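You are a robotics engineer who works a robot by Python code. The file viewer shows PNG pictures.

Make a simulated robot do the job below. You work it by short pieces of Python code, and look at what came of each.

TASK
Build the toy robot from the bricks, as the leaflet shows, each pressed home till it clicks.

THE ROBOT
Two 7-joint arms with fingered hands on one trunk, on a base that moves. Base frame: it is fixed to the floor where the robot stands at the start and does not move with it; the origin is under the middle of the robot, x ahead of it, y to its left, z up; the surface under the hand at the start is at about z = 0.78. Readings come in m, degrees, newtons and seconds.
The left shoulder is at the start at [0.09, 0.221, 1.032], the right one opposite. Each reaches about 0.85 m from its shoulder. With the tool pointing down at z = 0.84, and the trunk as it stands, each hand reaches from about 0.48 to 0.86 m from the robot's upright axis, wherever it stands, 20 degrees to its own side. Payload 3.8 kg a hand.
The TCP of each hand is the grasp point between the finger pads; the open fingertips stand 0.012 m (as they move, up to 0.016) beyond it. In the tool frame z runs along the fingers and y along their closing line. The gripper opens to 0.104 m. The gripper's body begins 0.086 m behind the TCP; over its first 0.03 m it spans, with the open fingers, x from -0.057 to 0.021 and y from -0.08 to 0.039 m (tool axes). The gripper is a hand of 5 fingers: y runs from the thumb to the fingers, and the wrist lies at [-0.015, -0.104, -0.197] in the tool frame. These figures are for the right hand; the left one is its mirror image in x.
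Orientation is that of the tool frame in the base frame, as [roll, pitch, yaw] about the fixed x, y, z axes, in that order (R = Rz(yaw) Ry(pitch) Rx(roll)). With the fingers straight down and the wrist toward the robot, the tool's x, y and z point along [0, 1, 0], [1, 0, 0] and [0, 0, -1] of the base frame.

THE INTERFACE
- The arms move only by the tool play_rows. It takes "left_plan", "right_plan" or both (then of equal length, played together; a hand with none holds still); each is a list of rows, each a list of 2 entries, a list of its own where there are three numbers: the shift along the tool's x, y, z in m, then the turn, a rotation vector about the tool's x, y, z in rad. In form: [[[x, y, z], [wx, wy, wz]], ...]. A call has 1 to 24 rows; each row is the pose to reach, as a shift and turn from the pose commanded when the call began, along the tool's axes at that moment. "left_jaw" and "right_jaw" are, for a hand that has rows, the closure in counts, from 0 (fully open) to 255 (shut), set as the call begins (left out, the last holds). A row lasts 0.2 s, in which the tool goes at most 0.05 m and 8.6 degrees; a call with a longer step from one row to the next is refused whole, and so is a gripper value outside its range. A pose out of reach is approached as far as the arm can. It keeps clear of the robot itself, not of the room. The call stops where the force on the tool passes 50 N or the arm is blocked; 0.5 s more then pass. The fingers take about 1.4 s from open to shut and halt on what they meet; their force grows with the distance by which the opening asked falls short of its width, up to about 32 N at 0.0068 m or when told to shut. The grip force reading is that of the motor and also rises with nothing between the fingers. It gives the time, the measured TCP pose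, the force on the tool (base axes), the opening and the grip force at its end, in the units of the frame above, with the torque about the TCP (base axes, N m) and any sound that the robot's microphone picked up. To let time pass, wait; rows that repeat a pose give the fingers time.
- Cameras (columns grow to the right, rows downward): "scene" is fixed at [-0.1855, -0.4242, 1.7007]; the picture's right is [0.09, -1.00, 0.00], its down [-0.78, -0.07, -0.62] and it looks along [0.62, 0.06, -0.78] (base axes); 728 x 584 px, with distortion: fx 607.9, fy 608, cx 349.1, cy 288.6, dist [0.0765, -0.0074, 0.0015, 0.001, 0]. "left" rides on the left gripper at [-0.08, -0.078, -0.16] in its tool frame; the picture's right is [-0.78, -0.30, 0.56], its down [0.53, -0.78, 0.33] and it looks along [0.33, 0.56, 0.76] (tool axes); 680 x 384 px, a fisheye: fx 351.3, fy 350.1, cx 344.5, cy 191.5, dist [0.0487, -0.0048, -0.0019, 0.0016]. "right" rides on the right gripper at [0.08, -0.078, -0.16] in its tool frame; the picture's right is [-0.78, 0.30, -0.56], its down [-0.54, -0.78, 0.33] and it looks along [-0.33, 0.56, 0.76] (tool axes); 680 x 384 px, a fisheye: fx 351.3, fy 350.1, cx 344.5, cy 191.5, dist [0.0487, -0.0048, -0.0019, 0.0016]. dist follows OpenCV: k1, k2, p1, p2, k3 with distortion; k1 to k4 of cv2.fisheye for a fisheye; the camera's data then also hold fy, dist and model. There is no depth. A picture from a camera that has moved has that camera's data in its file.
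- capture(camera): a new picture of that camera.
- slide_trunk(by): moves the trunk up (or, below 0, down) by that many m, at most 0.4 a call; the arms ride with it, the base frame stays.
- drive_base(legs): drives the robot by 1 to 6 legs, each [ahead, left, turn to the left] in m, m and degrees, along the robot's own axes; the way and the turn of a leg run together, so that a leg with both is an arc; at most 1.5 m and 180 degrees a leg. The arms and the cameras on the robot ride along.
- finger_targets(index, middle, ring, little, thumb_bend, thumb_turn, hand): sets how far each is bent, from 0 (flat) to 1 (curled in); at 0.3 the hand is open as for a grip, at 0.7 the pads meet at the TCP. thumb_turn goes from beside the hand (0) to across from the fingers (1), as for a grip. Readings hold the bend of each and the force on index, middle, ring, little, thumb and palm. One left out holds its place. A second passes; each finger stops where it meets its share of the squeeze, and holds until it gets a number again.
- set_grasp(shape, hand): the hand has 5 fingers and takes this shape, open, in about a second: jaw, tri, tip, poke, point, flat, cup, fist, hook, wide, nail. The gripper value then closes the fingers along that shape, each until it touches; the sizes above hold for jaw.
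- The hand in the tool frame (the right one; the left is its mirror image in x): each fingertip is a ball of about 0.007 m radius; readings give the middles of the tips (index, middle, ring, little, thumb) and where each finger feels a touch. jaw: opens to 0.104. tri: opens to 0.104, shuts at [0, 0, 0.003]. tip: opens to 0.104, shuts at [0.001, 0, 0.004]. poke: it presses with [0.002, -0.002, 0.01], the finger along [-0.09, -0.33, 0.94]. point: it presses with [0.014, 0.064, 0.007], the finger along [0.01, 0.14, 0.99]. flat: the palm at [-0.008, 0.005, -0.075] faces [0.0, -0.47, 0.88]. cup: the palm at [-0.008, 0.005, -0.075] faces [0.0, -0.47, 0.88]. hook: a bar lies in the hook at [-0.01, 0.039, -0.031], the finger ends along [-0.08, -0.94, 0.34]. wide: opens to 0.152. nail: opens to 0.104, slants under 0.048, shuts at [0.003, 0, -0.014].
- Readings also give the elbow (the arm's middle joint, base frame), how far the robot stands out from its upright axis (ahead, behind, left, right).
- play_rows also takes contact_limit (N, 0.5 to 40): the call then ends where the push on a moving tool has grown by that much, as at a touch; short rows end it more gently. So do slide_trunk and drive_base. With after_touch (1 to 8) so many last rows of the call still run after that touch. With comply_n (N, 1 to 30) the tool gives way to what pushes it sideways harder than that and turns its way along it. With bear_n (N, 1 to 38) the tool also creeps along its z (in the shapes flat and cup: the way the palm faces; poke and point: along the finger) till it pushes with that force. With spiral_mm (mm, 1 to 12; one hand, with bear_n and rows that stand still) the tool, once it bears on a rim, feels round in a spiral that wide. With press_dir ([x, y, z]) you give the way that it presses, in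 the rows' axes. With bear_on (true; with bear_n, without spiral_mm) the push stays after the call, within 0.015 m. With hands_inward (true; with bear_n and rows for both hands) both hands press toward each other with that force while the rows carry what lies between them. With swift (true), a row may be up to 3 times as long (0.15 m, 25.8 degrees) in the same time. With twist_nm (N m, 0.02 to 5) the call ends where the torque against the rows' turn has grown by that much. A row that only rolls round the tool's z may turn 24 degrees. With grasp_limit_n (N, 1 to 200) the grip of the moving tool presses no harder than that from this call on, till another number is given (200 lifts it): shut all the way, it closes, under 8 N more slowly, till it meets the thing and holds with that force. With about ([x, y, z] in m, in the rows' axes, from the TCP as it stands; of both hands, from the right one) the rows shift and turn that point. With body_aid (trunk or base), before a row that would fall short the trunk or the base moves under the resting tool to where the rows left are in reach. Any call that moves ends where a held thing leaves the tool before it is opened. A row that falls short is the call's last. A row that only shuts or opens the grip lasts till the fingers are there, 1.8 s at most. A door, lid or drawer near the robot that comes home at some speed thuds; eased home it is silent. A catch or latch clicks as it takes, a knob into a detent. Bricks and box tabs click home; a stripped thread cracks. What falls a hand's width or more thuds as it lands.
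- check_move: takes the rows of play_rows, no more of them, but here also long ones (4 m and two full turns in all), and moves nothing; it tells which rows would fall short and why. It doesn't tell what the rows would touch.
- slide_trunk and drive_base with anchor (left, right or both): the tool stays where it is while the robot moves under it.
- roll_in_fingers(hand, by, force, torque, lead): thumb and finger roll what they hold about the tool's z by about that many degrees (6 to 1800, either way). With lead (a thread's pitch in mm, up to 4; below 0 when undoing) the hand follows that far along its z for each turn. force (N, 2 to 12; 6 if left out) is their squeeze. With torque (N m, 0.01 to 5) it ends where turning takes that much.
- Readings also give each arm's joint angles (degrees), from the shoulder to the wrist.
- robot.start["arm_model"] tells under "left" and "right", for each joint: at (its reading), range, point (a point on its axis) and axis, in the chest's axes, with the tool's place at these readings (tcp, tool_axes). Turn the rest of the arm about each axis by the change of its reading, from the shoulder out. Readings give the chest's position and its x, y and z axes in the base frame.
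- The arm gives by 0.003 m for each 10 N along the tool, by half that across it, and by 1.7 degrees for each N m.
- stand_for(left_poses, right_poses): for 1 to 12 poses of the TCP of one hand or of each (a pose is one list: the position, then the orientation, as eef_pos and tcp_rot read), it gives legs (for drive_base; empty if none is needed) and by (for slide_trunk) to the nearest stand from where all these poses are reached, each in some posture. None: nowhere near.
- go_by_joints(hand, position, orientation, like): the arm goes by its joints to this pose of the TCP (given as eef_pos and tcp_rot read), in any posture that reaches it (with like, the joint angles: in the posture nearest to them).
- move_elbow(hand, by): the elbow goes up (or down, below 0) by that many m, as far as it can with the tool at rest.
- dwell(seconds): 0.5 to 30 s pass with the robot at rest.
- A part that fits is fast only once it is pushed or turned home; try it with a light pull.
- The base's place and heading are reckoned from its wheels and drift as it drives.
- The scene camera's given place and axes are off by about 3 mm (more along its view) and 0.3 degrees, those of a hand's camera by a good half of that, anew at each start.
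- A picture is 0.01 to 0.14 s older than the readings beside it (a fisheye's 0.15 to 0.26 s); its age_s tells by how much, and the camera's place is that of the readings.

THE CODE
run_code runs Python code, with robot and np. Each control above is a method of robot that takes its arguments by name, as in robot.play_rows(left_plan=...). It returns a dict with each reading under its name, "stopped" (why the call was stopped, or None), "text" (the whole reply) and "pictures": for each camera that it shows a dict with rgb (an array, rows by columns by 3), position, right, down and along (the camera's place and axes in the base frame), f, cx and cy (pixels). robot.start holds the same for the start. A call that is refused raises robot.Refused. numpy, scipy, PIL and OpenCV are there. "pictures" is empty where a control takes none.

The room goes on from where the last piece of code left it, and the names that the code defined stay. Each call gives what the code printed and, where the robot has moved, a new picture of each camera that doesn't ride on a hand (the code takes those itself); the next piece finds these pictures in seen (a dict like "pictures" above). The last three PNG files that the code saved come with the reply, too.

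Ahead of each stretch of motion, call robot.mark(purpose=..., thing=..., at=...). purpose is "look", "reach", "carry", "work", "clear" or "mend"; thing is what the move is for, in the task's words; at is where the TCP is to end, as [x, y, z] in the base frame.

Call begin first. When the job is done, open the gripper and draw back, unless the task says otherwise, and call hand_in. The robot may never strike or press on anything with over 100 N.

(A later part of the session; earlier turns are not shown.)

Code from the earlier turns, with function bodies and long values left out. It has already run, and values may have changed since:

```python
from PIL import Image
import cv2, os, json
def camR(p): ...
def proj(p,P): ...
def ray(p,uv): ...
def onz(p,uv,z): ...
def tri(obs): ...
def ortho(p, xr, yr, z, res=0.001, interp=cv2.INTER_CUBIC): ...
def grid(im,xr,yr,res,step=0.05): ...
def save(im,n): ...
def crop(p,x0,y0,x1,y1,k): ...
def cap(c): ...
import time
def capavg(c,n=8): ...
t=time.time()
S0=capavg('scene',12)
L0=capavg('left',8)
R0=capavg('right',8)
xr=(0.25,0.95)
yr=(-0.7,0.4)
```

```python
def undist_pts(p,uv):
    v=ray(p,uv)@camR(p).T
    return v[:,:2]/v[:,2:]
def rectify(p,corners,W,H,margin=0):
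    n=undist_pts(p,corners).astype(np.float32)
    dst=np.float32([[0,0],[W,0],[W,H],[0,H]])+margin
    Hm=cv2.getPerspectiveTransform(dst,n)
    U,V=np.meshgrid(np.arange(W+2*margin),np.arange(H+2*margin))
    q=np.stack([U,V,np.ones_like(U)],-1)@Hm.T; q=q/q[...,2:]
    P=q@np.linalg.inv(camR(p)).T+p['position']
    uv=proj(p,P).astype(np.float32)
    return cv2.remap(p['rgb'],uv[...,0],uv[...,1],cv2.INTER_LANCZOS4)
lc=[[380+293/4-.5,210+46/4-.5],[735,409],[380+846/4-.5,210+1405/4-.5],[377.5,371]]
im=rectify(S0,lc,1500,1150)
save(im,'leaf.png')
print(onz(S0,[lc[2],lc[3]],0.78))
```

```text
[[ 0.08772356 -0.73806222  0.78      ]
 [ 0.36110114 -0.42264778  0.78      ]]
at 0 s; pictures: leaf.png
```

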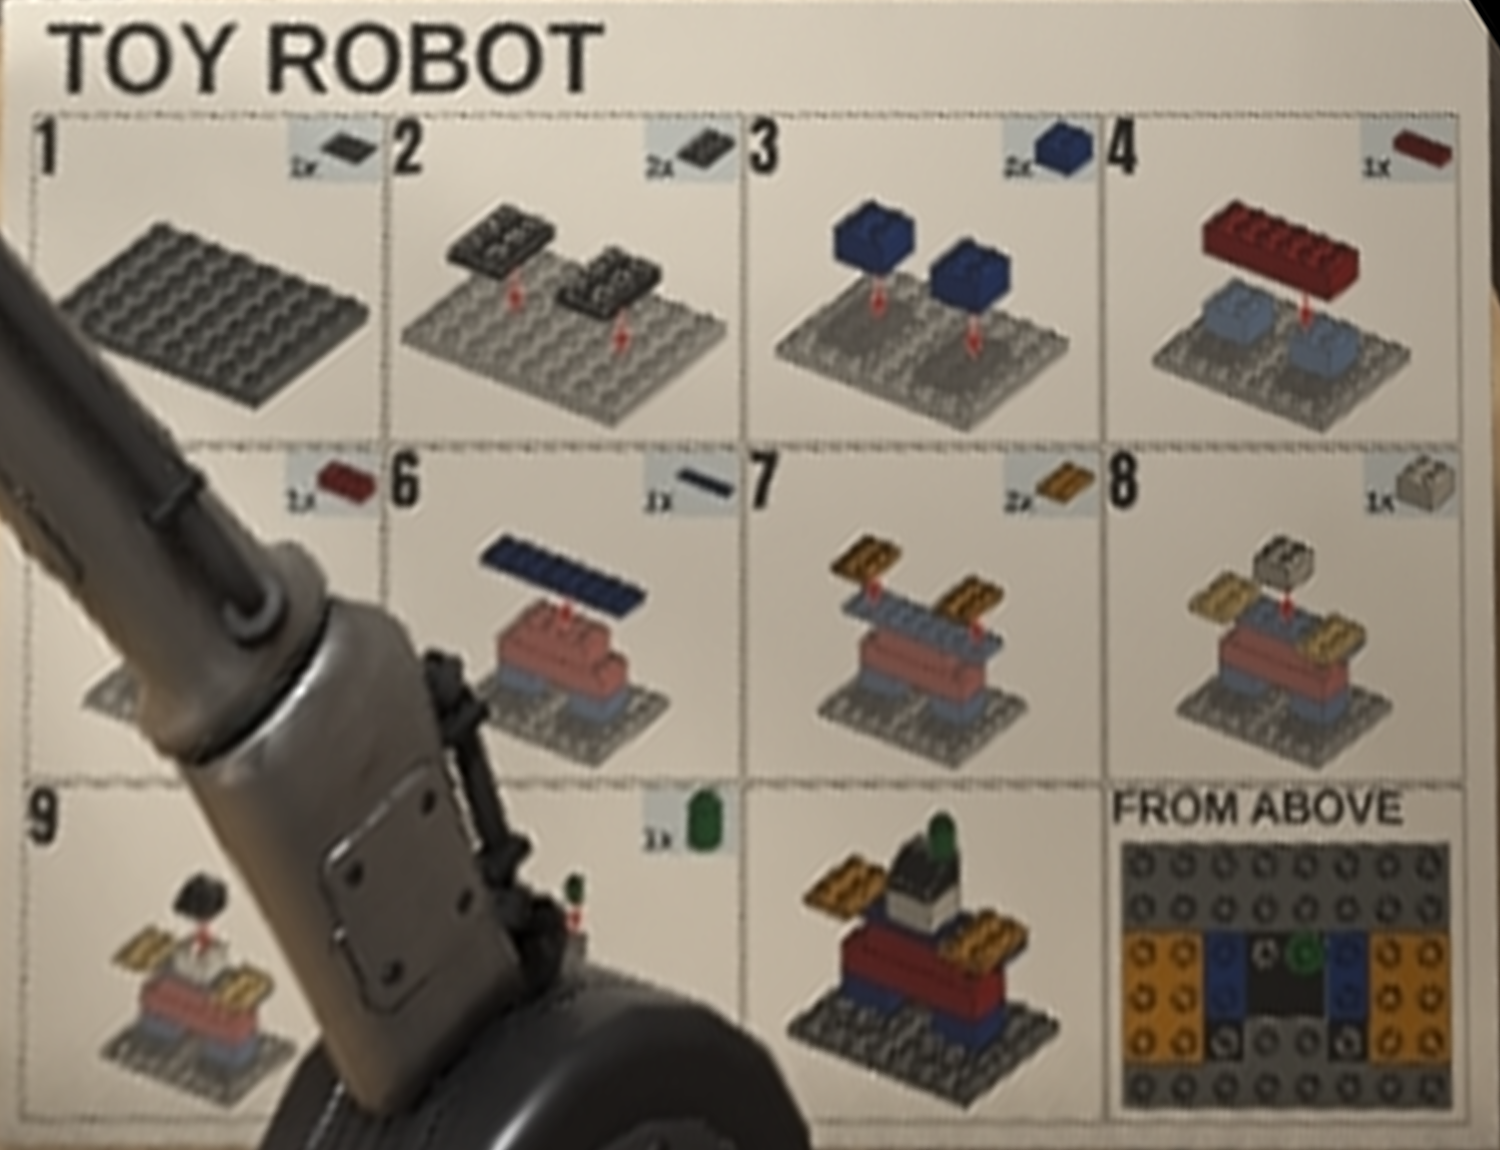

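```python
src=r'''
import numpy as np, cv2
from scipy.spatial.transform import Rotation as Rot
PIT=0.016; GAP=0.0002; HB=0.0192; HP=0.0064
DIM=dict(sr=0.0048,sh=0.0034)
def T_(x,y,z,yaw=0):
    T=np.eye(4); T[:3,:3]=Rot.from_euler('z',yaw,degrees=True).as_matrix(); T[:3,3]=[x,y,z]; return T
def dT(d):
    T=np.eye(4); T[:3,:3]=Rot.from_rotvec(d[3:6]).as_matrix(); T[:3,3]=d[:3]; return T
def app(T,P): return np.asarray(P,float)@T[:3,:3].T+T[:3,3]
def show(T):
    e=Rot.from_matrix(T[:3,:3]).as_euler('xyz',degrees=True)
    return f"pos {np.round(T[:3,3]*1000,2)} rpy {np.round(e,2)}"
def sub(P,n=4):
    P=np.asarray(P,float); Q=np.roll(P,-1,0); t=np.arange(n)[None,:,None]/n
    return (P[:,None]*(1-t)+Q[:,None]*t).reshape(-1,3)
NL=16
def cyl(c,r,z0,z1,lab_top,lab0,nseg=24):
    a=np.arange(nseg+1)*2*np.pi/nseg; cs=np.c_[np.cos(a),np.sin(a)]
    F=[]
    for i in range(nseg):
        am=(a[i]+a[i+1])/2
        F.append((np.array([[*(c+r*cs[i]),z0],[*(c+r*cs[i+1]),z0],[*(c+r*cs[i+1]),z1],[*(c+r*cs[i]),z1]]),np.array([np.cos(am),np.sin(am),0]),lab0+(i*8)//nseg))
    F.append((np.c_[c+r*cs[:-1],np.full(nseg,z1)],np.array([0,0,1.]),lab_top))
    return F
_geo={}
def geom(kind):
    key=(kind,tuple(DIM.values()))
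    if key in _geo: return _geo[key]
    nx,ny,h=kind[:3]; sp=kind[3] if len(kind)>3 else None
    a=nx*PIT/2-GAP; b=ny*PIT/2-GAP; F=[]
    studs=[np.array([(i-(nx-1)/2)*PIT,(j-(ny-1)/2)*PIT]) for i in range(nx) for j in range(ny)]
    if sp=='round':
        F+=cyl(np.zeros(2),a,0,h,0,1+0,24); F=[(p,n,(l if l==0 else 1+(l-1)//2)) for p,n,l in F]
    elif sp=='slope':   # slope falls toward -y, studs on the +y row
        lip=DIM.get('lip',0.0034)
        F.append((sub([[-a,b,0],[a,b,0],[a,b,h],[-a,b,h]]),np.array([0,1.,0]),2))
        F.append((sub([[-a,-b,0],[a,-b,0],[a,-b,lip],[-a,-b,lip]]),np.array([0,-1.,0]),4))
        for s,l in((1,1),(-1,3)): F.append((sub([[s*a,-b,0],[s*a,b,0],[s*a,b,h],[s*a,0,h],[s*a,-b,lip]]),np.array([s,0,0.]),l))
        F.append((sub([[-a,-b,lip],[a,-b,lip],[a,0,h],[-a,0,h]]),np.array([0,-(h-lip),b]),14))
        F.append((sub([[-a,0,h],[a,0,h],[a,b,h],[-a,b,h]]),np.array([0,0,1.]),0))
        studs=[s for s in studs if s[1]>0]
    else:
        for s,l in((1,1),(-1,3)): F.append((sub([[s*a,-b,0],[s*a,b,0],[s*a,b,h],[s*a,-b,h]]),np.array([s,0,0.]),l))
        for s,l in((1,2),(-1,4)): F.append((sub([[-a,s*b,0],[a,s*b,0],[a,s*b,h],[-a,s*b,h]]),np.array([0,s,0.]),l))
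        F.append((sub([[-a,-b,h],[a,-b,h],[a,b,h],[-a,b,h]],6),np.array([0,0,1.]),0))
    for s in studs: F+=cyl(s,DIM['sr'],h,h+DIM['sh'],5,6,16)
    V=np.concatenate([f[0] for f in F]); idx=np.cumsum([0]+[len(f[0]) for f in F])
    g=dict(V=V,idx=idx,N=np.array([f[1] for f in F]),C=np.array([f[0].mean(0) for f in F]),L=[f[2] for f in F],a=a,b=b,h=h,studs=np.array(studs),F=F)
    _geo[key]=g; return g
def labels(p,objs,roi,ss=4):
    x0,y0,x1,y1=roi; lab=np.zeros(((y1-y0)*ss,(x1-x0)*ss),np.uint8)
    order=sorted(range(len(objs)),key=lambda i:(round(objs[i][1][2,3]/0.003),-np.linalg.norm(objs[i][1][:3,3]-p['position'])))
    for i in order:
        kind,T=objs[i][:2]; g=geom(kind)
        uv=proj(p,app(T,g['V'])); q=np.round((((uv-[x0,y0])+.5)*ss-.5)*16).astype(np.int32)
        c=app(np.linalg.inv(T),p['position']); vis=((c-g['C'])*g['N']).sum(1)>0; ix=g['idx']
        for k in np.nonzero(vis)[0]: cv2.fillPoly(lab,[q[ix[k]:ix[k+1]]],1+i*NL+g['L'][k],8,4)
    return lab
def cover(lab,ss,K,sig):
    H,W=lab.shape[0]//ss,lab.shape[1]//ss
    pi=(np.arange(H*ss)//ss)[:,None]*W+(np.arange(W*ss)//ss)[None,:]
    B=np.bincount((pi*K+lab).ravel(),minlength=H*W*K).reshape(H,W,K).astype(np.float32)/ss**2
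    return cv2.GaussianBlur(B,(0,0),sig).reshape(H,W,K)
def bbox(p,objs,m=8):
    uv=np.concatenate([proj(p,app(o[1],geom(o[0])['V'])) for o in objs]); H,W=p['rgb'].shape[:2]
    return (max(0,int(uv[:,0].min()-m)),max(0,int(uv[:,1].min()-m)),min(W,int(uv[:,0].max()+m)),min(H,int(uv[:,1].max()+m)))
def fit(p,fobjs,n,steps,mask=None,sig=0.9,iters=10,ss=4,sel=None,margin=4,x0=None,sigs=None,prior=None):
    """fobjs(x)-> list of (kind,T); fits x (n numbers). sel: indices of the objects whose pixels count"""
    x=np.zeros(n) if x0 is None else np.array(x0,float); steps=np.array(steps,float)
    img=p.get('f32',p['rgb']).astype(np.float32)
    sched=(sigs if sigs is not None else [2.5,2.5,1.7,1.7,1.0])+[0]*iters
    for it,ex in enumerate(sched):
        objs=fobjs(x); so=list(range(len(objs))) if sel is None else sel
        roi=bbox(p,[objs[i] for i in so],10); a,b,c,d=roi; K=1+NL*len(objs)
        I=img[b:d,a:c]; I=cv2.GaussianBlur(I,(0,0),ex) if ex>0 else I
        sg=np.hypot(sig,ex); B=cover(labels(p,objs,roi,ss),ss,K,sg); H,W=B.shape[:2]
        own=sum(B[...,1+i*NL:1+(i+1)*NL].sum(-1) for i in so)
        mg=int(margin+ex); M=cv2.dilate((own>0.5).astype(np.uint8),cv2.getStructuringElement(cv2.MORPH_ELLIPSE,(2*mg+1,2*mg+1)))>0
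        if mask is not None: M&=~mask[b:d,a:c]
        Y,X=np.mgrid[:H,:W]; X=(X/W*2-1)[M]; Y=(Y/H*2-1)[M]; Bm=B[M]; tot=Bm.sum(0)
        cols=[]
        for k in range(K):
            if tot[k]<1: continue
            cols.append((k,np.ones_like(X)))
            if tot[k]>120: cols+=[(k,X),(k,Y)]
            if tot[k]>500: cols+=[(k,X*X),(k,X*Y),(k,Y*Y)]
        if tot[0]>20:
            sh=cv2.GaussianBlur(1-B[...,0],(0,0),3)[M]; cols+=[(0,sh),(0,sh*X),(0,sh*Y)]
        ks=[k for k,_ in cols]; Pm=np.stack([v for _,v in cols],1); A=Bm[:,ks]*Pm; y=I[M]; w=np.ones(len(y))
        for j in range(4):
            Aw=A*w[:,None]; G=Aw.T@A+0.02*np.eye(len(ks)); co=np.linalg.solve(G,Aw.T@y); r=y-A@co
            e=np.linalg.norm(r,axis=1); s=max(np.median(e)*2.5,4); w=1/(1+(e/s)**2)
        J=[]
        for j in range(n):
            dx=np.zeros(n); dx[j]=steps[j]*(1+ex/2)
            Bp=cover(labels(p,fobjs(x+dx),roi,ss),ss,K,sg)[M]; Bn=cover(labels(p,fobjs(x-dx),roi,ss),ss,K,sg)[M]
            Jj=(((Bp-Bn)[:,ks]*Pm)@co)/(2*dx[j]); Aw=A*w[:,None]; Jj=Jj-A@np.linalg.solve(G,Aw.T@Jj); J.append(Jj.ravel()*steps[j])
        J=np.array(J).T; w3=np.repeat(w,3); Hs=(J*w3[:,None]).T@J; gr=J.T@(w3*r.ravel())
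        var=(w3*r.ravel()**2).sum()/w3.sum()*12
        if prior is not None:
            pw=var*(steps/np.array(prior,float))**2; Hs=Hs+np.diag(pw); gr=gr-pw*x/steps
        dx=np.linalg.solve(Hs+1e-6*np.trace(Hs)/n*np.eye(n),gr)
        dx=dx*min(1,8/max(np.abs(dx).max(),1e-9)); x=x+dx*steps
        if ex==0 and np.abs(dx).max()<0.03: break
    syn=I.copy(); syn[M]=A@co
    cov=np.linalg.inv(Hs+1e-9*np.eye(n))*var*np.outer(steps,steps)
    return dict(x=x,sd=np.sqrt(np.diag(cov)),cov=cov,rms=float(np.sqrt((r**2).mean())),med=float(np.median(e)),roi=roi,syn=syn,I=I,objs=fobjs(x),it=it)
def wire(p,objs,roi,k=6,col=(0,255,0),im=None,gamma=1.0,mask=None):
    a,b,c,d=roi
    if im is None:
        im=p['rgb'][b:d,a:c]
        if gamma!=1: im=(255*(im/255.)**gamma).astype(np.uint8)
        im=cv2.resize(im,None,fx=k,fy=k,interpolation=cv2.INTER_CUBIC)
    lab=labels(p,objs,roi,k).astype(int); l=(lab-1)%NL; lab=np.where((lab>0)&(l>=6)&(l<14),lab-l+6,lab)
    e=np.zeros(lab.shape,bool); e[1:]|=lab[1:]!=lab[:-1]; e[:,1:]|=lab[:,1:]!=lab[:,:-1]
    im=im.copy(); im[e]=(0.4*im[e]+0.6*np.array(col)).astype(np.uint8)
    if mask is not None:
        mm=cv2.resize(mask[b:d,a:c].astype(np.uint8),None,fx=k,fy=k,interpolation=cv2.INTER_NEAREST)>0
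        im[mm]=(0.75*im[mm]+0.25*np.array([255,0,255])).astype(np.uint8)
    return im
def fit3(p,kind,T0,others=(),**kw):
    f=lambda x:[(kind,T_(x[0],x[1],0)@T0@T_(0,0,0,np.degrees(x[2])))]+list(others)
    dist=np.linalg.norm(T0[:3,3]-p['position']); s=0.4*dist/p['f']; R=max(kind[0],kind[1])*PIT/2
    r=fit(p,f,3,[s,s,s/R],sel=[0],**kw); r['T']=r['objs'][0][1]; return r
def fit6(p,kind,T0,others=(),**kw):
    f=lambda x:[(kind,T0@dT(x))]+list(others)
    dist=np.linalg.norm(T0[:3,3]-p['position']); s=0.4*dist/p['f']; R=max(kind[0],kind[1])*PIT/2
    r=fit(p,f,6,[s,s,s,2*s/R,2*s/R,s/R],sel=[0],**kw); r['T']=r['objs'][0][1]; return r
def tile(ims,W=1500):
    rows=[];cur=[];w=0
    for im in ims:
        if w+im.shape[1]>W and cur: rows.append(cur);cur=[];w=0
        cur.append(im);w+=im.shape[1]+4
    rows.append(cur); W=max(sum(i.shape[1]+4 for i in r) for r in rows)
    out=np.zeros((sum(max(i.shape[0] for i in r)+4 for r in rows),W,3),np.uint8); y=0
    for r in rows:
        x=0
        for i in r: out[y:y+i.shape[0],x:x+i.shape[1]]=np.clip(i,0,255); x+=i.shape[1]+4
        y+=max(i.shape[0] for i in r)+4
    return out
'''
open('bf.py','w').write(src); exec(src)
np.set_printoptions(suppress=True,linewidth=160,precision=4)
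BASE=(8,6,HP)
ims=[]
for nm,p,T0 in [('S',S0,T_(0.729,-0.097,0.78,51.5)),('L',L0,T_(0.729,-0.100,0.78,51.5)),('R',R0,T_(0.733,-0.103,0.78,51.5))]:
    t=time.time(); r=fit3(p,BASE,T0); print(nm,show(r['T']),r['rms'],r['sd'],time.time()-t)
    r=fit6(p,BASE,r['T'],sigs=[]); print(nm,show(r['T']),r['rms'],r['sd'],time.time()-t)
    ims+=[wire(p,r['objs'],r['roi'],6),cv2.resize(r['syn'],None,fx=6,fy=6,interpolation=cv2.INTER_CUBIC)]
save(tile(ims,1400),'a.png')
```

```text
S pos [726.52 -98.04 780.  ] rpy [ 0.    0.   52.19] 14.221890486723847 [0.0001 0.0001 0.0016] 0.5997459888458252
S pos [726.64 -97.79 779.68] rpy [ 0.52 -0.06 52.25] 14.054858276979271 [0.0002 0.0002 0.0002 0.0036 0.0029 0.0019] 1.2452595233917236
L pos [ 728.91 -101.01  780.  ] rpy [ 0.    0.   52.33] 7.615199703605712 [0.0001 0.0001 0.0008] 0.8877718448638916
L pos [ 728.88 -101.03  780.06] rpy [-0.08 -0.24 52.42] 7.634674508447751 [0.0001 0.0001 0.0001 0.0022 0.0019 0.0011] 1.8069534301757812
R pos [ 733.3  -104.21  780.  ] rpy [ 0.   0.  52.4] 7.067863486183396 [0.0001 0.0001 0.001 ] 0.7218973636627197
R pos [ 733.13 -104.24  780.23] rpy [ 0.17 -0.36 52.41] 7.05727102726845 [0.0002 0.0001 0.0002 0.0024 0.0024 0.0013] 1.312232255935669
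at 0 s; pictures: a.png
```

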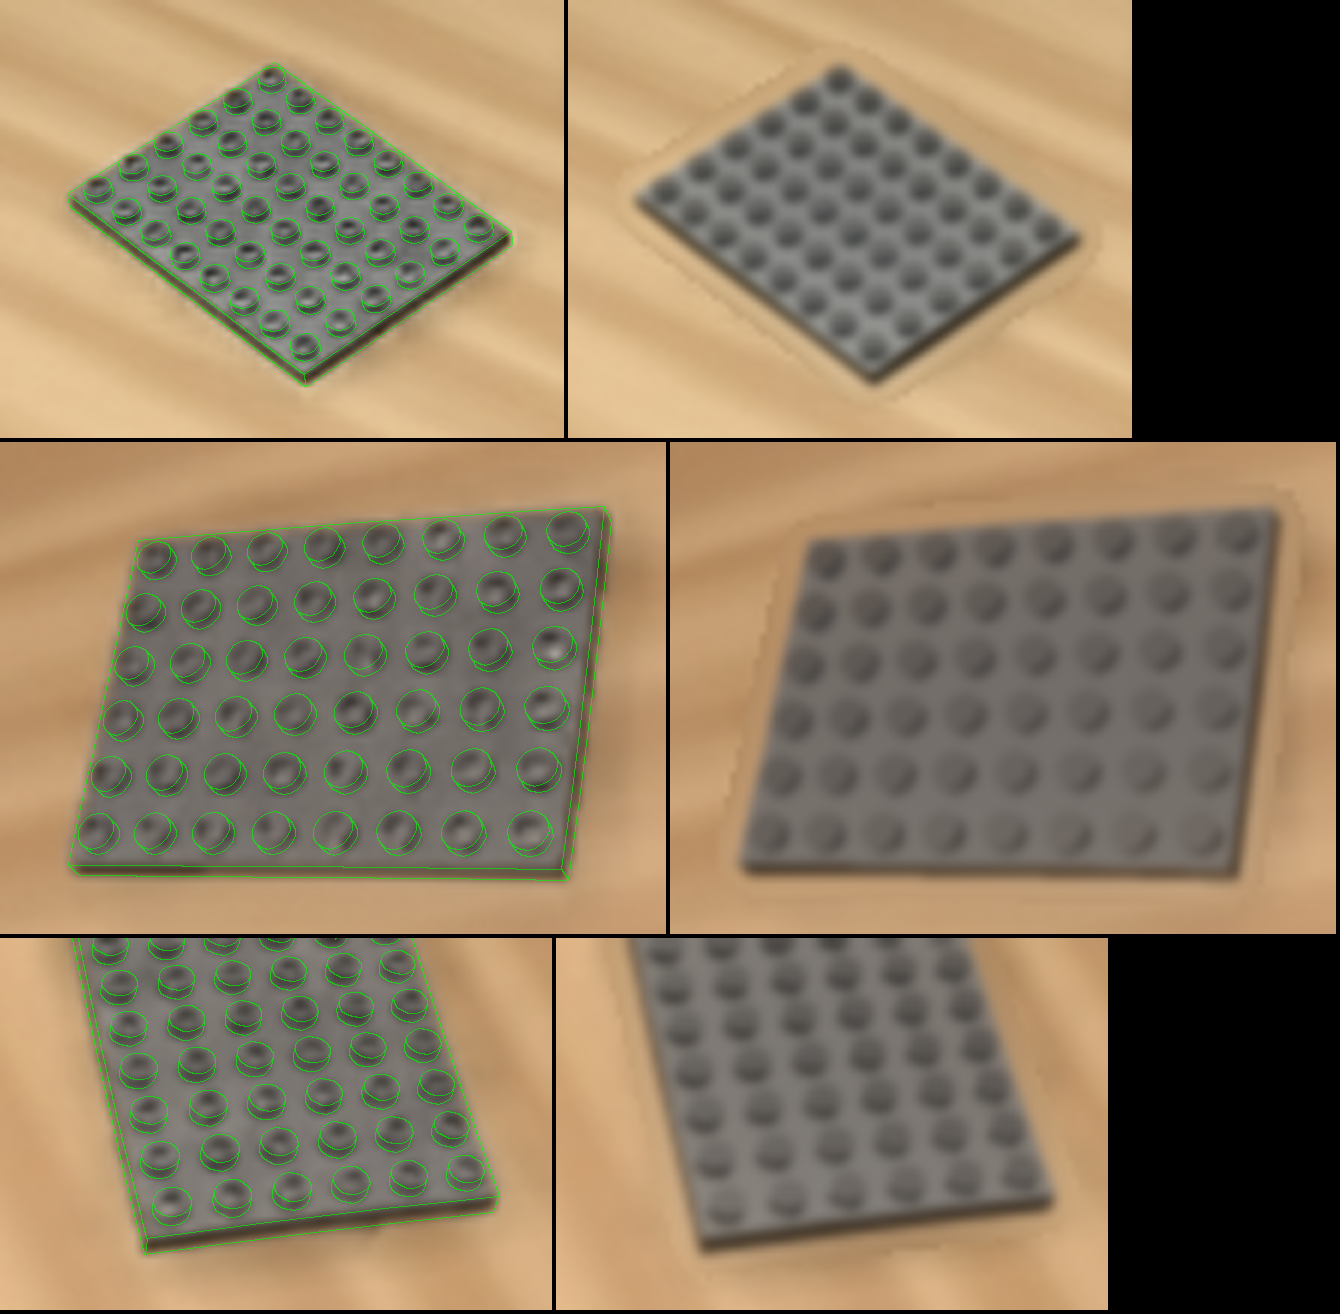

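```python
P23=(2,3,HP);B22=(2,2,HB);B62=(6,2,HB);B42=(4,2,HB);P82=(8,2,HP);SL=(2,2,HB,'slope');RD=(1,1,HB,'round')
init=dict(blackA=(P23,0.421,-0.227,31),blackB=(P23,0.672,-0.278,48),blueA=(B22,0.472,0.026,5),blueB=(B22,0.619,-0.333,50),
 red6=(B62,0.799,-0.243,54),red4=(B42,0.475,-0.107,-20),blue8=(P82,0.729,0.088,67),yelA=(P23,0.388,-0.347,95),white=(B22,0.680,-0.576,60),slope=(SL,0.672,0.139,-10))
ims=[];est={}
for k,(kind,x,y,a) in init.items():
    for nm,p,off in [('S',S0,(-0.003,0.004)),('L',L0,(0,0)),('R',R0,(0.003,-0.002))]:
        T0=T_(x+off[0],y+off[1],0.78,a); uv=proj(p,T0[:3,3]); H,W=p['rgb'].shape[:2]
        if not(5<uv[0]<W-5 and 5<uv[1]<H-5) or (k=='white' and nm!='R'): continue
        r=fit3(p,kind,T0); print(k,nm,show(r['T']),round(r['rms'],1)); est[k,nm]=r['T']
        ims.append(wire(p,r['objs'],r['roi'],4,gamma=0.7))
save(tile(ims,1500),'a.png')
```

```text
blackA S pos [ 420.39 -221.26  780.  ] rpy [ 0.    0.   32.95] 15.3
blackA L pos [ 421.8  -226.01  780.  ] rpy [ 0.    0.   33.41] 15.6
blackA R pos [ 425.41 -229.41  780.  ] rpy [ 0.    0.   33.59] 15.4
blackB S pos [ 668.86 -274.08  780.  ] rpy [ 0.    0.   49.59] 11.4
blackB L pos [ 672.08 -278.21  780.  ] rpy [ 0.    0.   49.53] 7.9
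blackB R pos [ 675.78 -282.15  780.  ] rpy [ 0.    0.   49.34] 7.9
blueA S pos [473.04  24.28 780.  ] rpy [0.  0.  7.3] 13.0
blueA L pos [474.04  20.63 780.  ] rpy [0.   0.   6.64] 7.7
blueB S pos [ 616.19 -329.92  780.  ] rpy [ 0.   0.  50.4] 13.2
blueB L pos [ 620.14 -334.08  780.  ] rpy [ 0.   0.  52.7] 11.2
blueB R pos [ 623.81 -337.88  780.  ] rpy [ 0.    0.   51.93] 8.7
red6 S pos [ 776.74 -246.86  780.  ] rpy [ 0.    0.   54.61] 16.3
red6 L pos [ 799.52 -247.61  780.  ] rpy [ 0.    0.   54.64] 5.3
red6 R pos [ 804.23 -250.83  780.  ] rpy [ 0.    0.   54.87] 5.5
red4 S pos [ 474.61 -105.29  780.  ] rpy [  0.     0.   -23.31] 13.7
red4 L pos [ 475.99 -109.38  780.  ] rpy [  0.     0.   -22.93] 12.1
red4 R pos [ 479.25 -113.32  780.  ] rpy [  0.     0.   -22.88] 8.5
blue8 S pos [730.19  90.5  780.  ] rpy [ 0.    0.   67.62] 28.8
blue8 L pos [731.98  87.55 780.  ] rpy [ 0.   0.  67.2] 20.5
yelA S pos [ 384.62 -341.05  780.  ] rpy [ 0.    0.   98.99] 14.6
yelA R pos [ 389.58 -349.98  780.  ] rpy [ 0.    0.   98.89] 6.9
white R pos [ 679.94 -569.96  780.  ] rpy [ 0.    0.   53.66] 20.9
slope S pos [664.83 144.65 780.  ] rpy [ 0.    0.   -2.25] 29.6
slope L pos [669.07 133.17 780.  ] rpy [  0.     0.   -13.81] 20.4
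at 0 s; pictures: a.png
```

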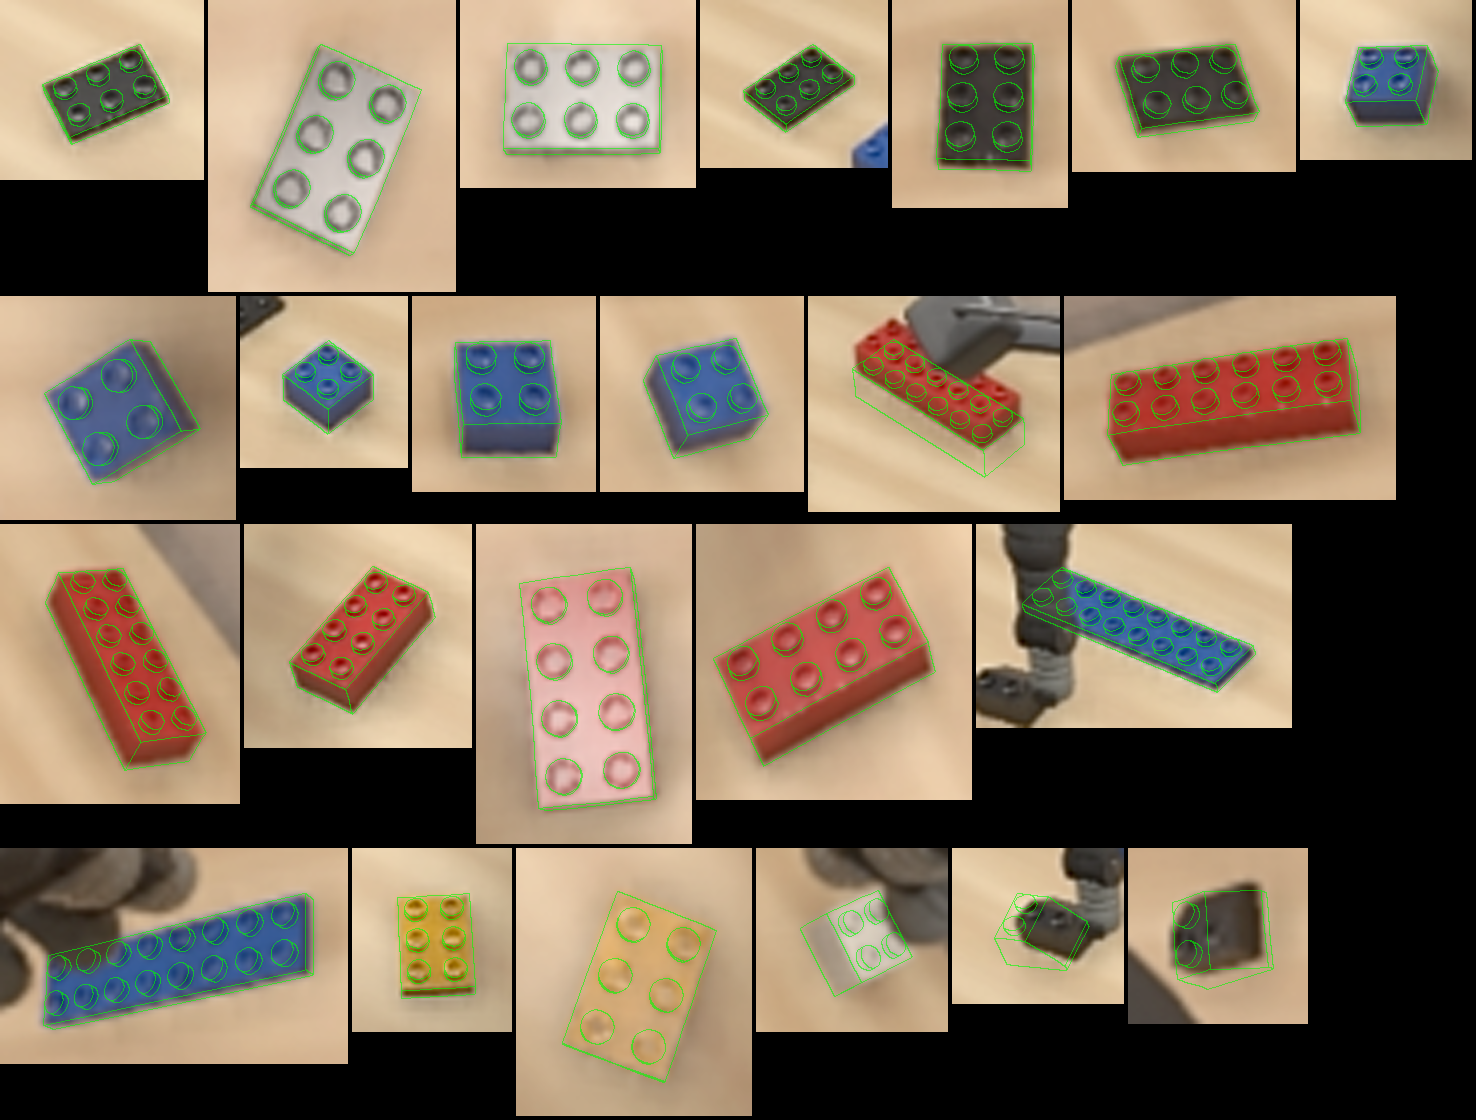

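```python
def gam(im,g=0.55): return (255*(im/255.)**g).astype(np.uint8)
ims=[gam(crop(S0,98,200,145,238,12)),gam(crop(L0,300,220,345,260,12))]
for a in (70,80):
  for p,off in ((S0,(-0.002,0.004)),(L0,(0,0))):
    r=fit3(p,SL,T_(0.675+off[0],0.136+off[1],0.78,a)); print(show(r['T']),r['rms']); ims.append(wire(p,r['objs'],r['roi'],7,gamma=0.6))
save(tile(ims,1400),'a.png')
AM=robot.start['arm_model']
def chestT(r):
    T=np.eye(4); T[:3,:3]=np.array(r['chest axes']).T; T[:3,3]=r['chest position']; return T
def poseT(r,h):
    T=np.eye(4); T[:3,:3]=Rot.from_euler('xyz',r[h+'_tcp_rot'],degrees=True).as_matrix(); T[:3,3]=r[h+'_eef_pos']; return T
def fk(h,q,full=False):
    m=AM[h]; T=np.eye(4); pts=[]
    for i in range(7):
        ax=np.array(m['axis'][i]); pt=np.array(m['point'][i]); pts.append(app(T,pt))
        R=Rot.from_rotvec(ax/np.linalg.norm(ax)*np.radians(q[i]-m['at'][i])).as_matrix(); A=np.eye(4); A[:3,:3]=R; A[:3,3]=pt-R@pt; T=T@A
    E=np.eye(4); E[:3,:3]=np.array(m['tool_axes']).T; E[:3,3]=m['tcp']
    return (T@E,np.array(pts)) if full else T@E
from scipy.optimize import least_squares
def ik(h,Tb,C,q0):
    Tc=np.linalg.inv(C)@Tb; rg=np.array(AM[h]['range']); q0=np.clip(np.array(q0,float),rg[:,0]+.6,rg[:,1]-.6)
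    def f(q):
        T=fk(h,q); return np.r_[(T[:3,3]-Tc[:3,3])*1000,Rot.from_matrix(T[:3,:3]@Tc[:3,:3].T).as_rotvec()*200,(q-q0)*0.003]
    s=least_squares(f,q0,bounds=(rg[:,0]+.5,rg[:,1]-.5),max_nfev=60); return s.x,np.linalg.norm(s.fun[:6])
def down(x,y,z,az):  # tool pointing down, thumb->fingers along azimuth az (deg)
    T=np.eye(4); T[:3,:3]=Rot.from_euler('xyz',[180,0,90+az],degrees=True).as_matrix(); T[:3,3]=[x,y,z]; return T
st=robot.start; C0=chestT(st)
for h in('left','right'): print(show(C0@fk(h,st[h+'_joint angles'])),show(poseT(st,h)))
tests=dict(site=(0.731,-0.102,[-37.6,52.4]),blackA=(0.423,-0.227,[-56.5,33.5]),blackB=(0.674,-0.280,[-40.5,49.5]),blueA=(0.475,0.02,[-83,7,97]),blueB=(0.622,-0.336,[-38,52]),red6=(0.802,-0.249,[-35.3]),red4=(0.477,-0.111,[-113,67]),blue8=(0.733,0.086,[-22.8]),yelA=(0.388,-0.348,[-81,9]),white=(0.68,-0.57,[-36,54]),slope=(0.675,0.136,[70,-110,-20]))
for k,(x,y,azs) in tests.items():
    for az in azs:
        for h in('left','right'):
            q,e=ik(h,down(x,y,0.795,az),C0,st[h+'_joint angles'])
            if e<30: print(k,az,h,np.round(q),round(e,1),'elbow',np.round(app(C0,fk(h,q,1)[1][3]),2))
```

```text
pos [672.93 136.11 780.  ] rpy [ 0.    0.   74.15] 23.951618600746755
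pos [675.25 134.47 780.  ] rpy [ 0.    0.   75.16] 8.989508245390871
pos [673.04 136.05 780.  ] rpy [ 0.    0.   73.89] 24.072317256468303
pos [675.26 134.52 780.  ] rpy [ 0.    0.   75.21] 9.023692662185063
pos [ 495.84  -37.79 1047.3 ] rpy [-179.95   -0.03   90.1 ] pos [ 495.4  -38.1 1046.6] rpy [180.   0.  90.]
pos [ 425.15 -425.67 1067.1 ] rpy [179.99  -0.04  90.03] pos [ 423.6 -427.5 1066.8] rpy [179.9   0.   90. ]
site -37.6 left [ 97. -14. -62.  22.  63. -55.  -6.] 0.0 elbow [0.37 0.13 1.  ]
site -37.6 right [ 85.   7. -56.  56.  19. -91.  72.] 0.0 elbow [ 0.37 -0.23  0.94]
site 52.4 right [ 84.  15. -41.  48.  65. -72. -35.] 0.0 elbow [ 0.36 -0.28  0.94]
blackA -56.5 left [ 90.   1. -83.  97.  51. -69.  40.] 0.0 elbow [0.37 0.2  0.95]
blackA -56.5 right [  94.   61.  -86.  139.   52. -114.  128.] 0.0 elbow [ 0.25 -0.46  1.  ]
blackA 33.5 left [  97.  -22.  -90.   76.   51. -111.  125.] 17.7 elbow [0.35 0.08 0.99]
blackA 33.5 right [  7.  52.  11. 140.  61. -80.   3.] 0.0 elbow [ 0.09 -0.45  0.86]
blackB -40.5 right [ 68.  33. -39.  86.  19. -96.  63.] 0.0 elbow [ 0.3  -0.37  0.89]
blackB 49.5 right [ 69.  37. -27.  67.  71. -80. -41.] 0.0 elbow [ 0.3  -0.38  0.91]
blueA -83 left [ 70.  39. -55. 111.  81. -74. -23.] 0.0 elbow [0.3  0.39 0.9 ]
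blueA -83 right [ 112.    1. -102.   86.   88. -114.  166.] 0.0 elbow [ 0.38 -0.19  1.05]
blueA 7 left [  88.   31.  -81.  124.   39. -101.   91.] 0.0 elbow [0.34 0.35 0.95]
blueA 7 right [  71.   24.  -66.  122.   28. -101.   68.] 0.0 elbow [ 0.32 -0.31  0.88]
blueA 97 left [ 130.   -1. -122.   87.  113.  -98.  171.] 0.0 elbow [0.36 0.19 1.13]
blueA 97 right [ 62.  21. -44. 102.  75. -90. -37.] 0.0 elbow [ 0.31 -0.31  0.85]
blueB -38 right [ 54.  42. -26. 100.  22. -96.  57.] 0.0 elbow [ 0.25 -0.41  0.87]
blueB 52 right [ 60.  47. -21.  77.  78. -83. -45.] 0.0 elbow [ 0.25 -0.43  0.9 ]
red6 -35.3 right [ 94.   7. -43.  23.  17. -68.  49.] 0.0 elbow [ 0.38 -0.23  0.99]
red4 -113 left [ 82.  11. -66.  83.  91. -80. -49.] 0.0 elbow [0.36 0.25 0.92]
red4 -113 right [ 143.    3. -141.   94.  129.  -86.  171.] 0.0 elbow [ 0.34 -0.22  1.19]
red4 67 left [ 108.  -15.  -99.   71.   77. -114.  150.] 0.0 elbow [0.37 0.12 1.04]
red4 67 right [ 45.  40. -25. 120.  69. -86. -20.] 0.0 elbow [ 0.22 -0.4   0.84]
blue8 -22.8 left [ 84.  20. -56.  63.  52. -65.  12.] 0.0 elbow [0.36 0.3  0.94]
blue8 -22.8 right [102. -22. -90.  17.  52. -69.  70.] 9.7 elbow [ 0.35 -0.08  1.01]
yelA -81 left [ 92. -22. -84.  66.  69. -58.   7.] 0.0 elbow [0.34 0.08 0.97]
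yelA -81 right [  78.   82.  -70.  140.   55. -114.  133.] 0.0 elbow [ 0.15 -0.51  1.01]
yelA 9 right [ -7.  32.  39. 143.  54. -91.  -1.] 0.0 elbow [ 0.02 -0.39  0.8 ]
white -36 right [ 70.  43. -14.  53.  25. -71.  20.] 0.0 elbow [ 0.28 -0.41  0.92]
slope 70 left [  94.   13.  -75.   61.   38. -109.  108.] 0.0 elbow [0.38 0.26 0.98]
slope 70 right [ 97. -12. -70.  25.  89. -61. -41.] 0.0 elbow [ 0.37 -0.13  1.  ]
slope -110 left [ 103.    6.  -91.   11.  126.  -95. -105.] 8.5 elbow [0.38 0.23 1.01]
slope -20 left [ 78.  36. -57.  86.  53. -69.  21.] 0.0 elbow [0.32 0.37 0.93]
slope -20 right [ 95. -22. -73.  31.  31. -81.  74.] 0.0 elbow [ 0.35 -0.08  0.99]
at 0 s; pictures: a.png
```

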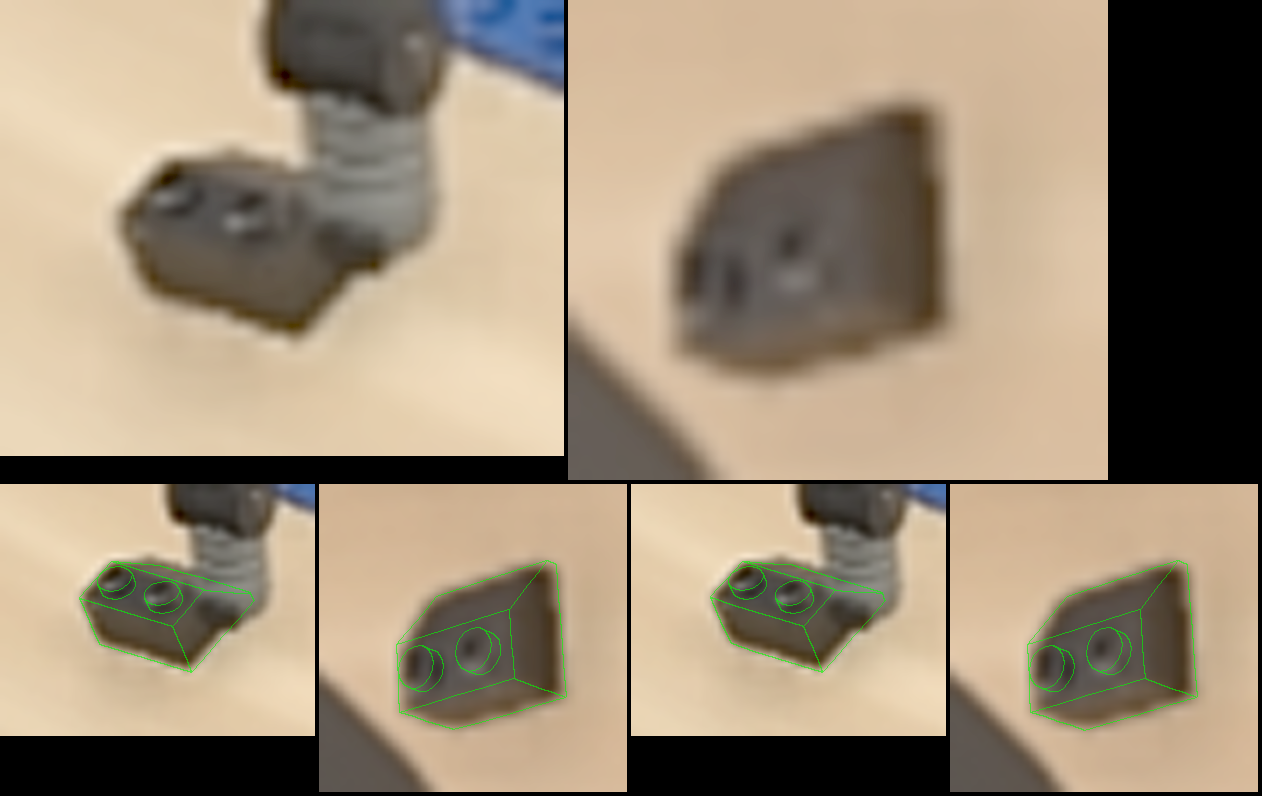

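```python
BL=onz(S0,[lc[3]],0.783)[0]; BR=onz(S0,[lc[2]],0.783)[0]; e1=(BR-BL)/np.linalg.norm(BR-BL)
v=ray(S0,[lc[0]])[0]; t=((BL-S0['position'])@e1)/(v@e1); TL=S0['position']+t*v; TR=TL+BR-BL
print('leaflet',BL,BR,TL,TR,np.linalg.norm(TL-BL))
print('table corners',onz(S0,[[132,101],[719,327],[0,196],[280,474],[480,584]],0.78))
from scipy.spatial.transform import Slerp
from scipy.interpolate import CubicSpline, BSpline
ST=dict(r=robot.start); LOG=[]
def cur(h): return poseT(ST['r'],h)
def rel(Tc,T):
    D=np.linalg.inv(Tc)@T
    return [[float(a) for a in D[:3,3]],[float(a) for a in Rot.from_matrix(D[:3,:3]).as_rotvec()]]
def rep(r,h):
    print(f"t={r['t']} stop={r['stopped']} {h}: pos {np.array(r[h+'_eef_pos'])*1000} rot {r[h+'_tcp_rot']} F {r[h+'_wrist_force']} M {r[h+'_wrist_torque']} open {r[h+'_opening']} grip {r[h+'_grip_force']} ff {r[h+'_finger forces']}")
    known=('t:','left_','right_','trunk travel','robot x','stands out','chest ')
    for l in r['text'].split('\n'):
        if l.strip() and not l.startswith(known): print('   >',l)
def upd(r,h=None):
    ST['r']=r; LOG.append({k:v for k,v in r.items() if k!='pictures'})
    if h:
        for x in ([h] if isinstance(h,str) else h): rep(r,x)
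    return r
def curve(T0,T1,via=(),step=0.04,dang=7.5,n=None,rot=(0.0,1.0)):
    """flowing path (B-spline on the via points), eased at both ends"""
    cp=np.array([T0[:3,3],*via,T1[:3,3]],float); k=min(3,len(cp)-1)
    kn=np.r_[[0]*k,np.linspace(0,1,len(cp)-k+1),[1]*k]; u=np.linspace(0,1,400); P=BSpline(kn,cp,k)(u)
    s=np.r_[0,np.cumsum(np.linalg.norm(np.diff(P,axis=0),axis=1))]; Ls=max(s[-1],1e-9)
    sl=Slerp([0,1],Rot.from_matrix([T0[:3,:3],T1[:3,:3]])); ang=np.degrees((Rot.from_matrix(T0[:3,:3]).inv()*Rot.from_matrix(T1[:3,:3])).magnitude())
    if n is None: n=int(max(2,np.ceil(1.25*max(Ls/step,ang/dang/(rot[1]-rot[0])))))
    tt=np.arange(1,n+1)/n; a=0.2; vm=1/(1-a)
    f=np.where(tt<a,vm*tt**2/(2*a),np.where(tt>1-a,1-vm*(1-tt)**2/(2*a),vm*(tt-a/2)))
    out=[]
    for x in f:
        T=np.eye(4); T[:3,3]=[np.interp(x*Ls,s,P[:,i]) for i in range(3)] if s[-1]>1e-8 else cp[-1]
        T[:3,:3]=sl(np.clip((x-rot[0])/(rot[1]-rot[0]),0,1)).as_matrix(); out.append(T)
    return out
def line(T0,T1,n):
    sl=Slerp([0,1],Rot.from_matrix([T0[:3,:3],T1[:3,:3]])); out=[]
    for x in np.arange(1,n+1)/n:
        T=np.eye(4); T[:3,3]=T0[:3,3]*(1-x)+T1[:3,3]*x; T[:3,:3]=sl(x).as_matrix(); out.append(T)
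    return out
def up(T,dz): return T_(0,0,dz)@T
def play(h,Ts,jaw=None,ref=None,**kw):
    Tc=cur(h) if ref is None else ref
    a={h+'_plan':[rel(Tc,T) for T in Ts]}
    if jaw is not None: a[h+'_jaw']=int(jaw)
    return upd(robot.play_rows(**a,**kw),h)
def check(h,Ts,ref=None):
    Tc=cur(h) if ref is None else ref
    print(len(Ts),'rows:',robot.check_move(**{h+'_plan':[rel(Tc,T) for T in Ts]})['text'])
def jawfor(w): return int(round(255*(1-w/0.104)))
def mark(p,thing,T): robot.mark(purpose=p,thing=thing,at=[round(float(a),4) for a in T[:3,3]])
M=T_(0.731,-0.102,0.78,52.4)
Th=down(0.674,-0.280,0.835,-40.5)
path=curve(cur('right'),Th,via=[(0.52,-0.33,1.02),(0.674,-0.280,0.92)])
check('right',path)
```

```text
leaflet [ 0.3593 -0.4227  0.783 ] [ 0.0868 -0.737   0.783 ] [ 0.4697 -0.5183  1.0487] [ 0.1972 -0.8327  1.0487] 0.30313752211430395
table corners [[ 1.0841  0.241   0.78  ]
 [ 0.5136 -1.0241  0.78  ]
 [ 0.7206  0.4107  0.78  ]
 [ 0.1652 -0.284   0.78  ]
 [ 0.0409 -0.5833  0.78  ]]
13 rows: every row is in reach
right fingertips at the last pose, as now bent (base frame): [[0.723, -0.312, 0.832], [0.712, -0.326, 0.831], [0.701, -0.339, 0.835], [0.69, -0.349, 0.854], [0.63, -0.241, 0.833]]
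at 0 s; pictures: scene
```

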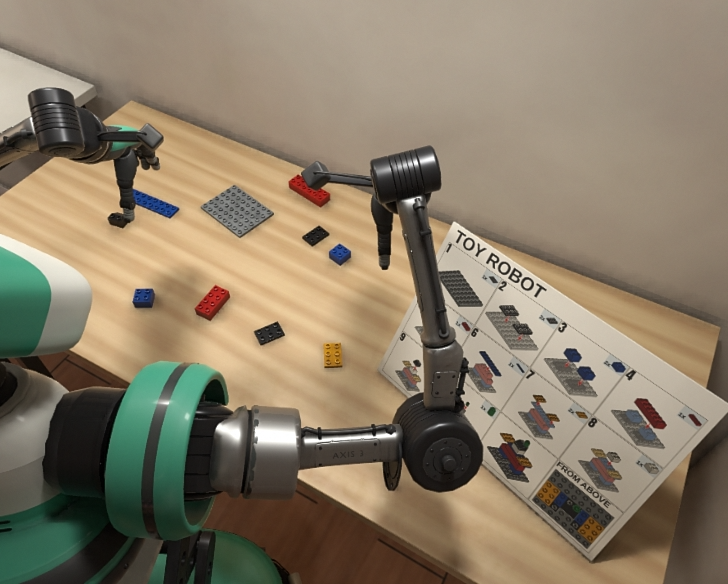

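```python
mark('reach','black 2x3 plate (first foot)',Th)
upd(robot.set_grasp(shape='tri',hand='right'),'right')
path=curve(cur('right'),Th,via=[(0.52,-0.33,1.02),(0.674,-0.280,0.92)])
r=play('right',path,jaw=jawfor(0.064))
print(r['right_fingertips'],r['right_bend'],r['right_joint angles'],r['right_elbow'],r['chest position'],r['chest axes'],r['pictures'].keys())
R1=capavg('right',4); save(crop(R1,0,0,680,384,2),'r.png')
```

```text
t=0.9 stop=None right: pos [ 423.6 -427.5 1066.9] rot [179.9, 0.0, 90.0] F [-0.4, -0.9, 0.0] M [-0.03, -0.01, 0.04] open 0.1022 grip 0.0 ff [0.0, 0.0, 0.0, 0.0, 0.0, 0.0]
t=4.0 stop=None right: pos [ 673.9 -281.1  835.1] rot [-179.8, 0.2, 49.7] F [0.1, 0.5, 0.6] M [-0.02, 0.01, 0.01] open 0.0634 grip 0.0 ff [0.0, 0.0, 0.0, 0.0, 0.0, 0.0]
   > right joints allow a turn about the tool's z of: [30.0, -120.0]
[[0.008, 0.0379, 0.0034], [-0.009, 0.0388, 0.0045], [-0.0244, -0.0071, -0.055], [-0.036, -0.0085, -0.0627], [0.001, -0.0402, 0.0035]] [0.45, 0.46, 0.95, 0.96, 0.46, 0.99] [-46.9, 141.2, 50.9, 85.5, 74.3, -67.2, 90.2] [0.3168, -0.3869, 1.1245] [0.0501, 0.0002, 1.0434] [[0.9595, 0.0, -0.2816], [0.0, 1.0, 0.0002], [0.2816, -0.0002, 0.9595]] dict_keys([])
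at 4 s; pictures: scene, r.png
```

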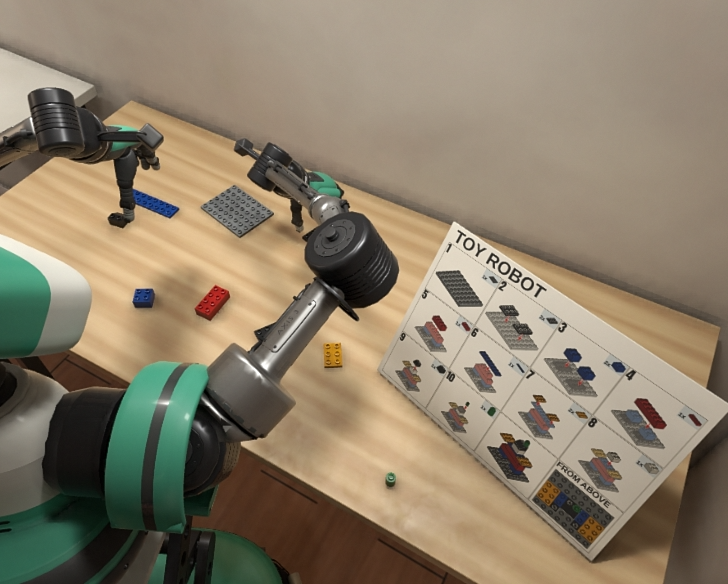

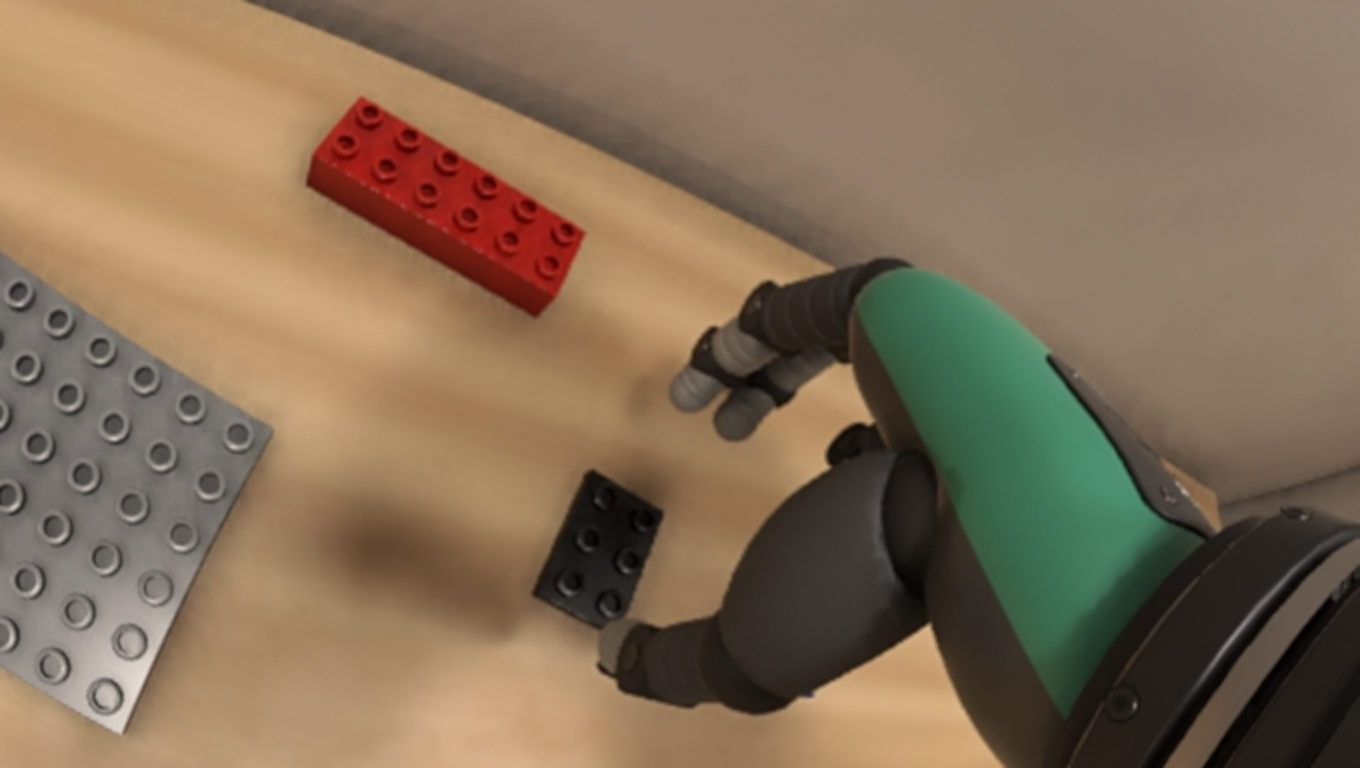

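```python
S1=capavg('scene',6)
save(rectify(S1,lc,1500,1150),'leaf.png')
print('green',onz(S1,[[391,481]],0.79))
save(tile([gam(crop(R1,0,120,150,384,5),0.9),gam(crop(R1,250,170,400,350,5),0.6)]),'a.png')
```

```text
green [[ 0.1664 -0.455   0.79  ]]
at 4 s; pictures: leaf.png
```

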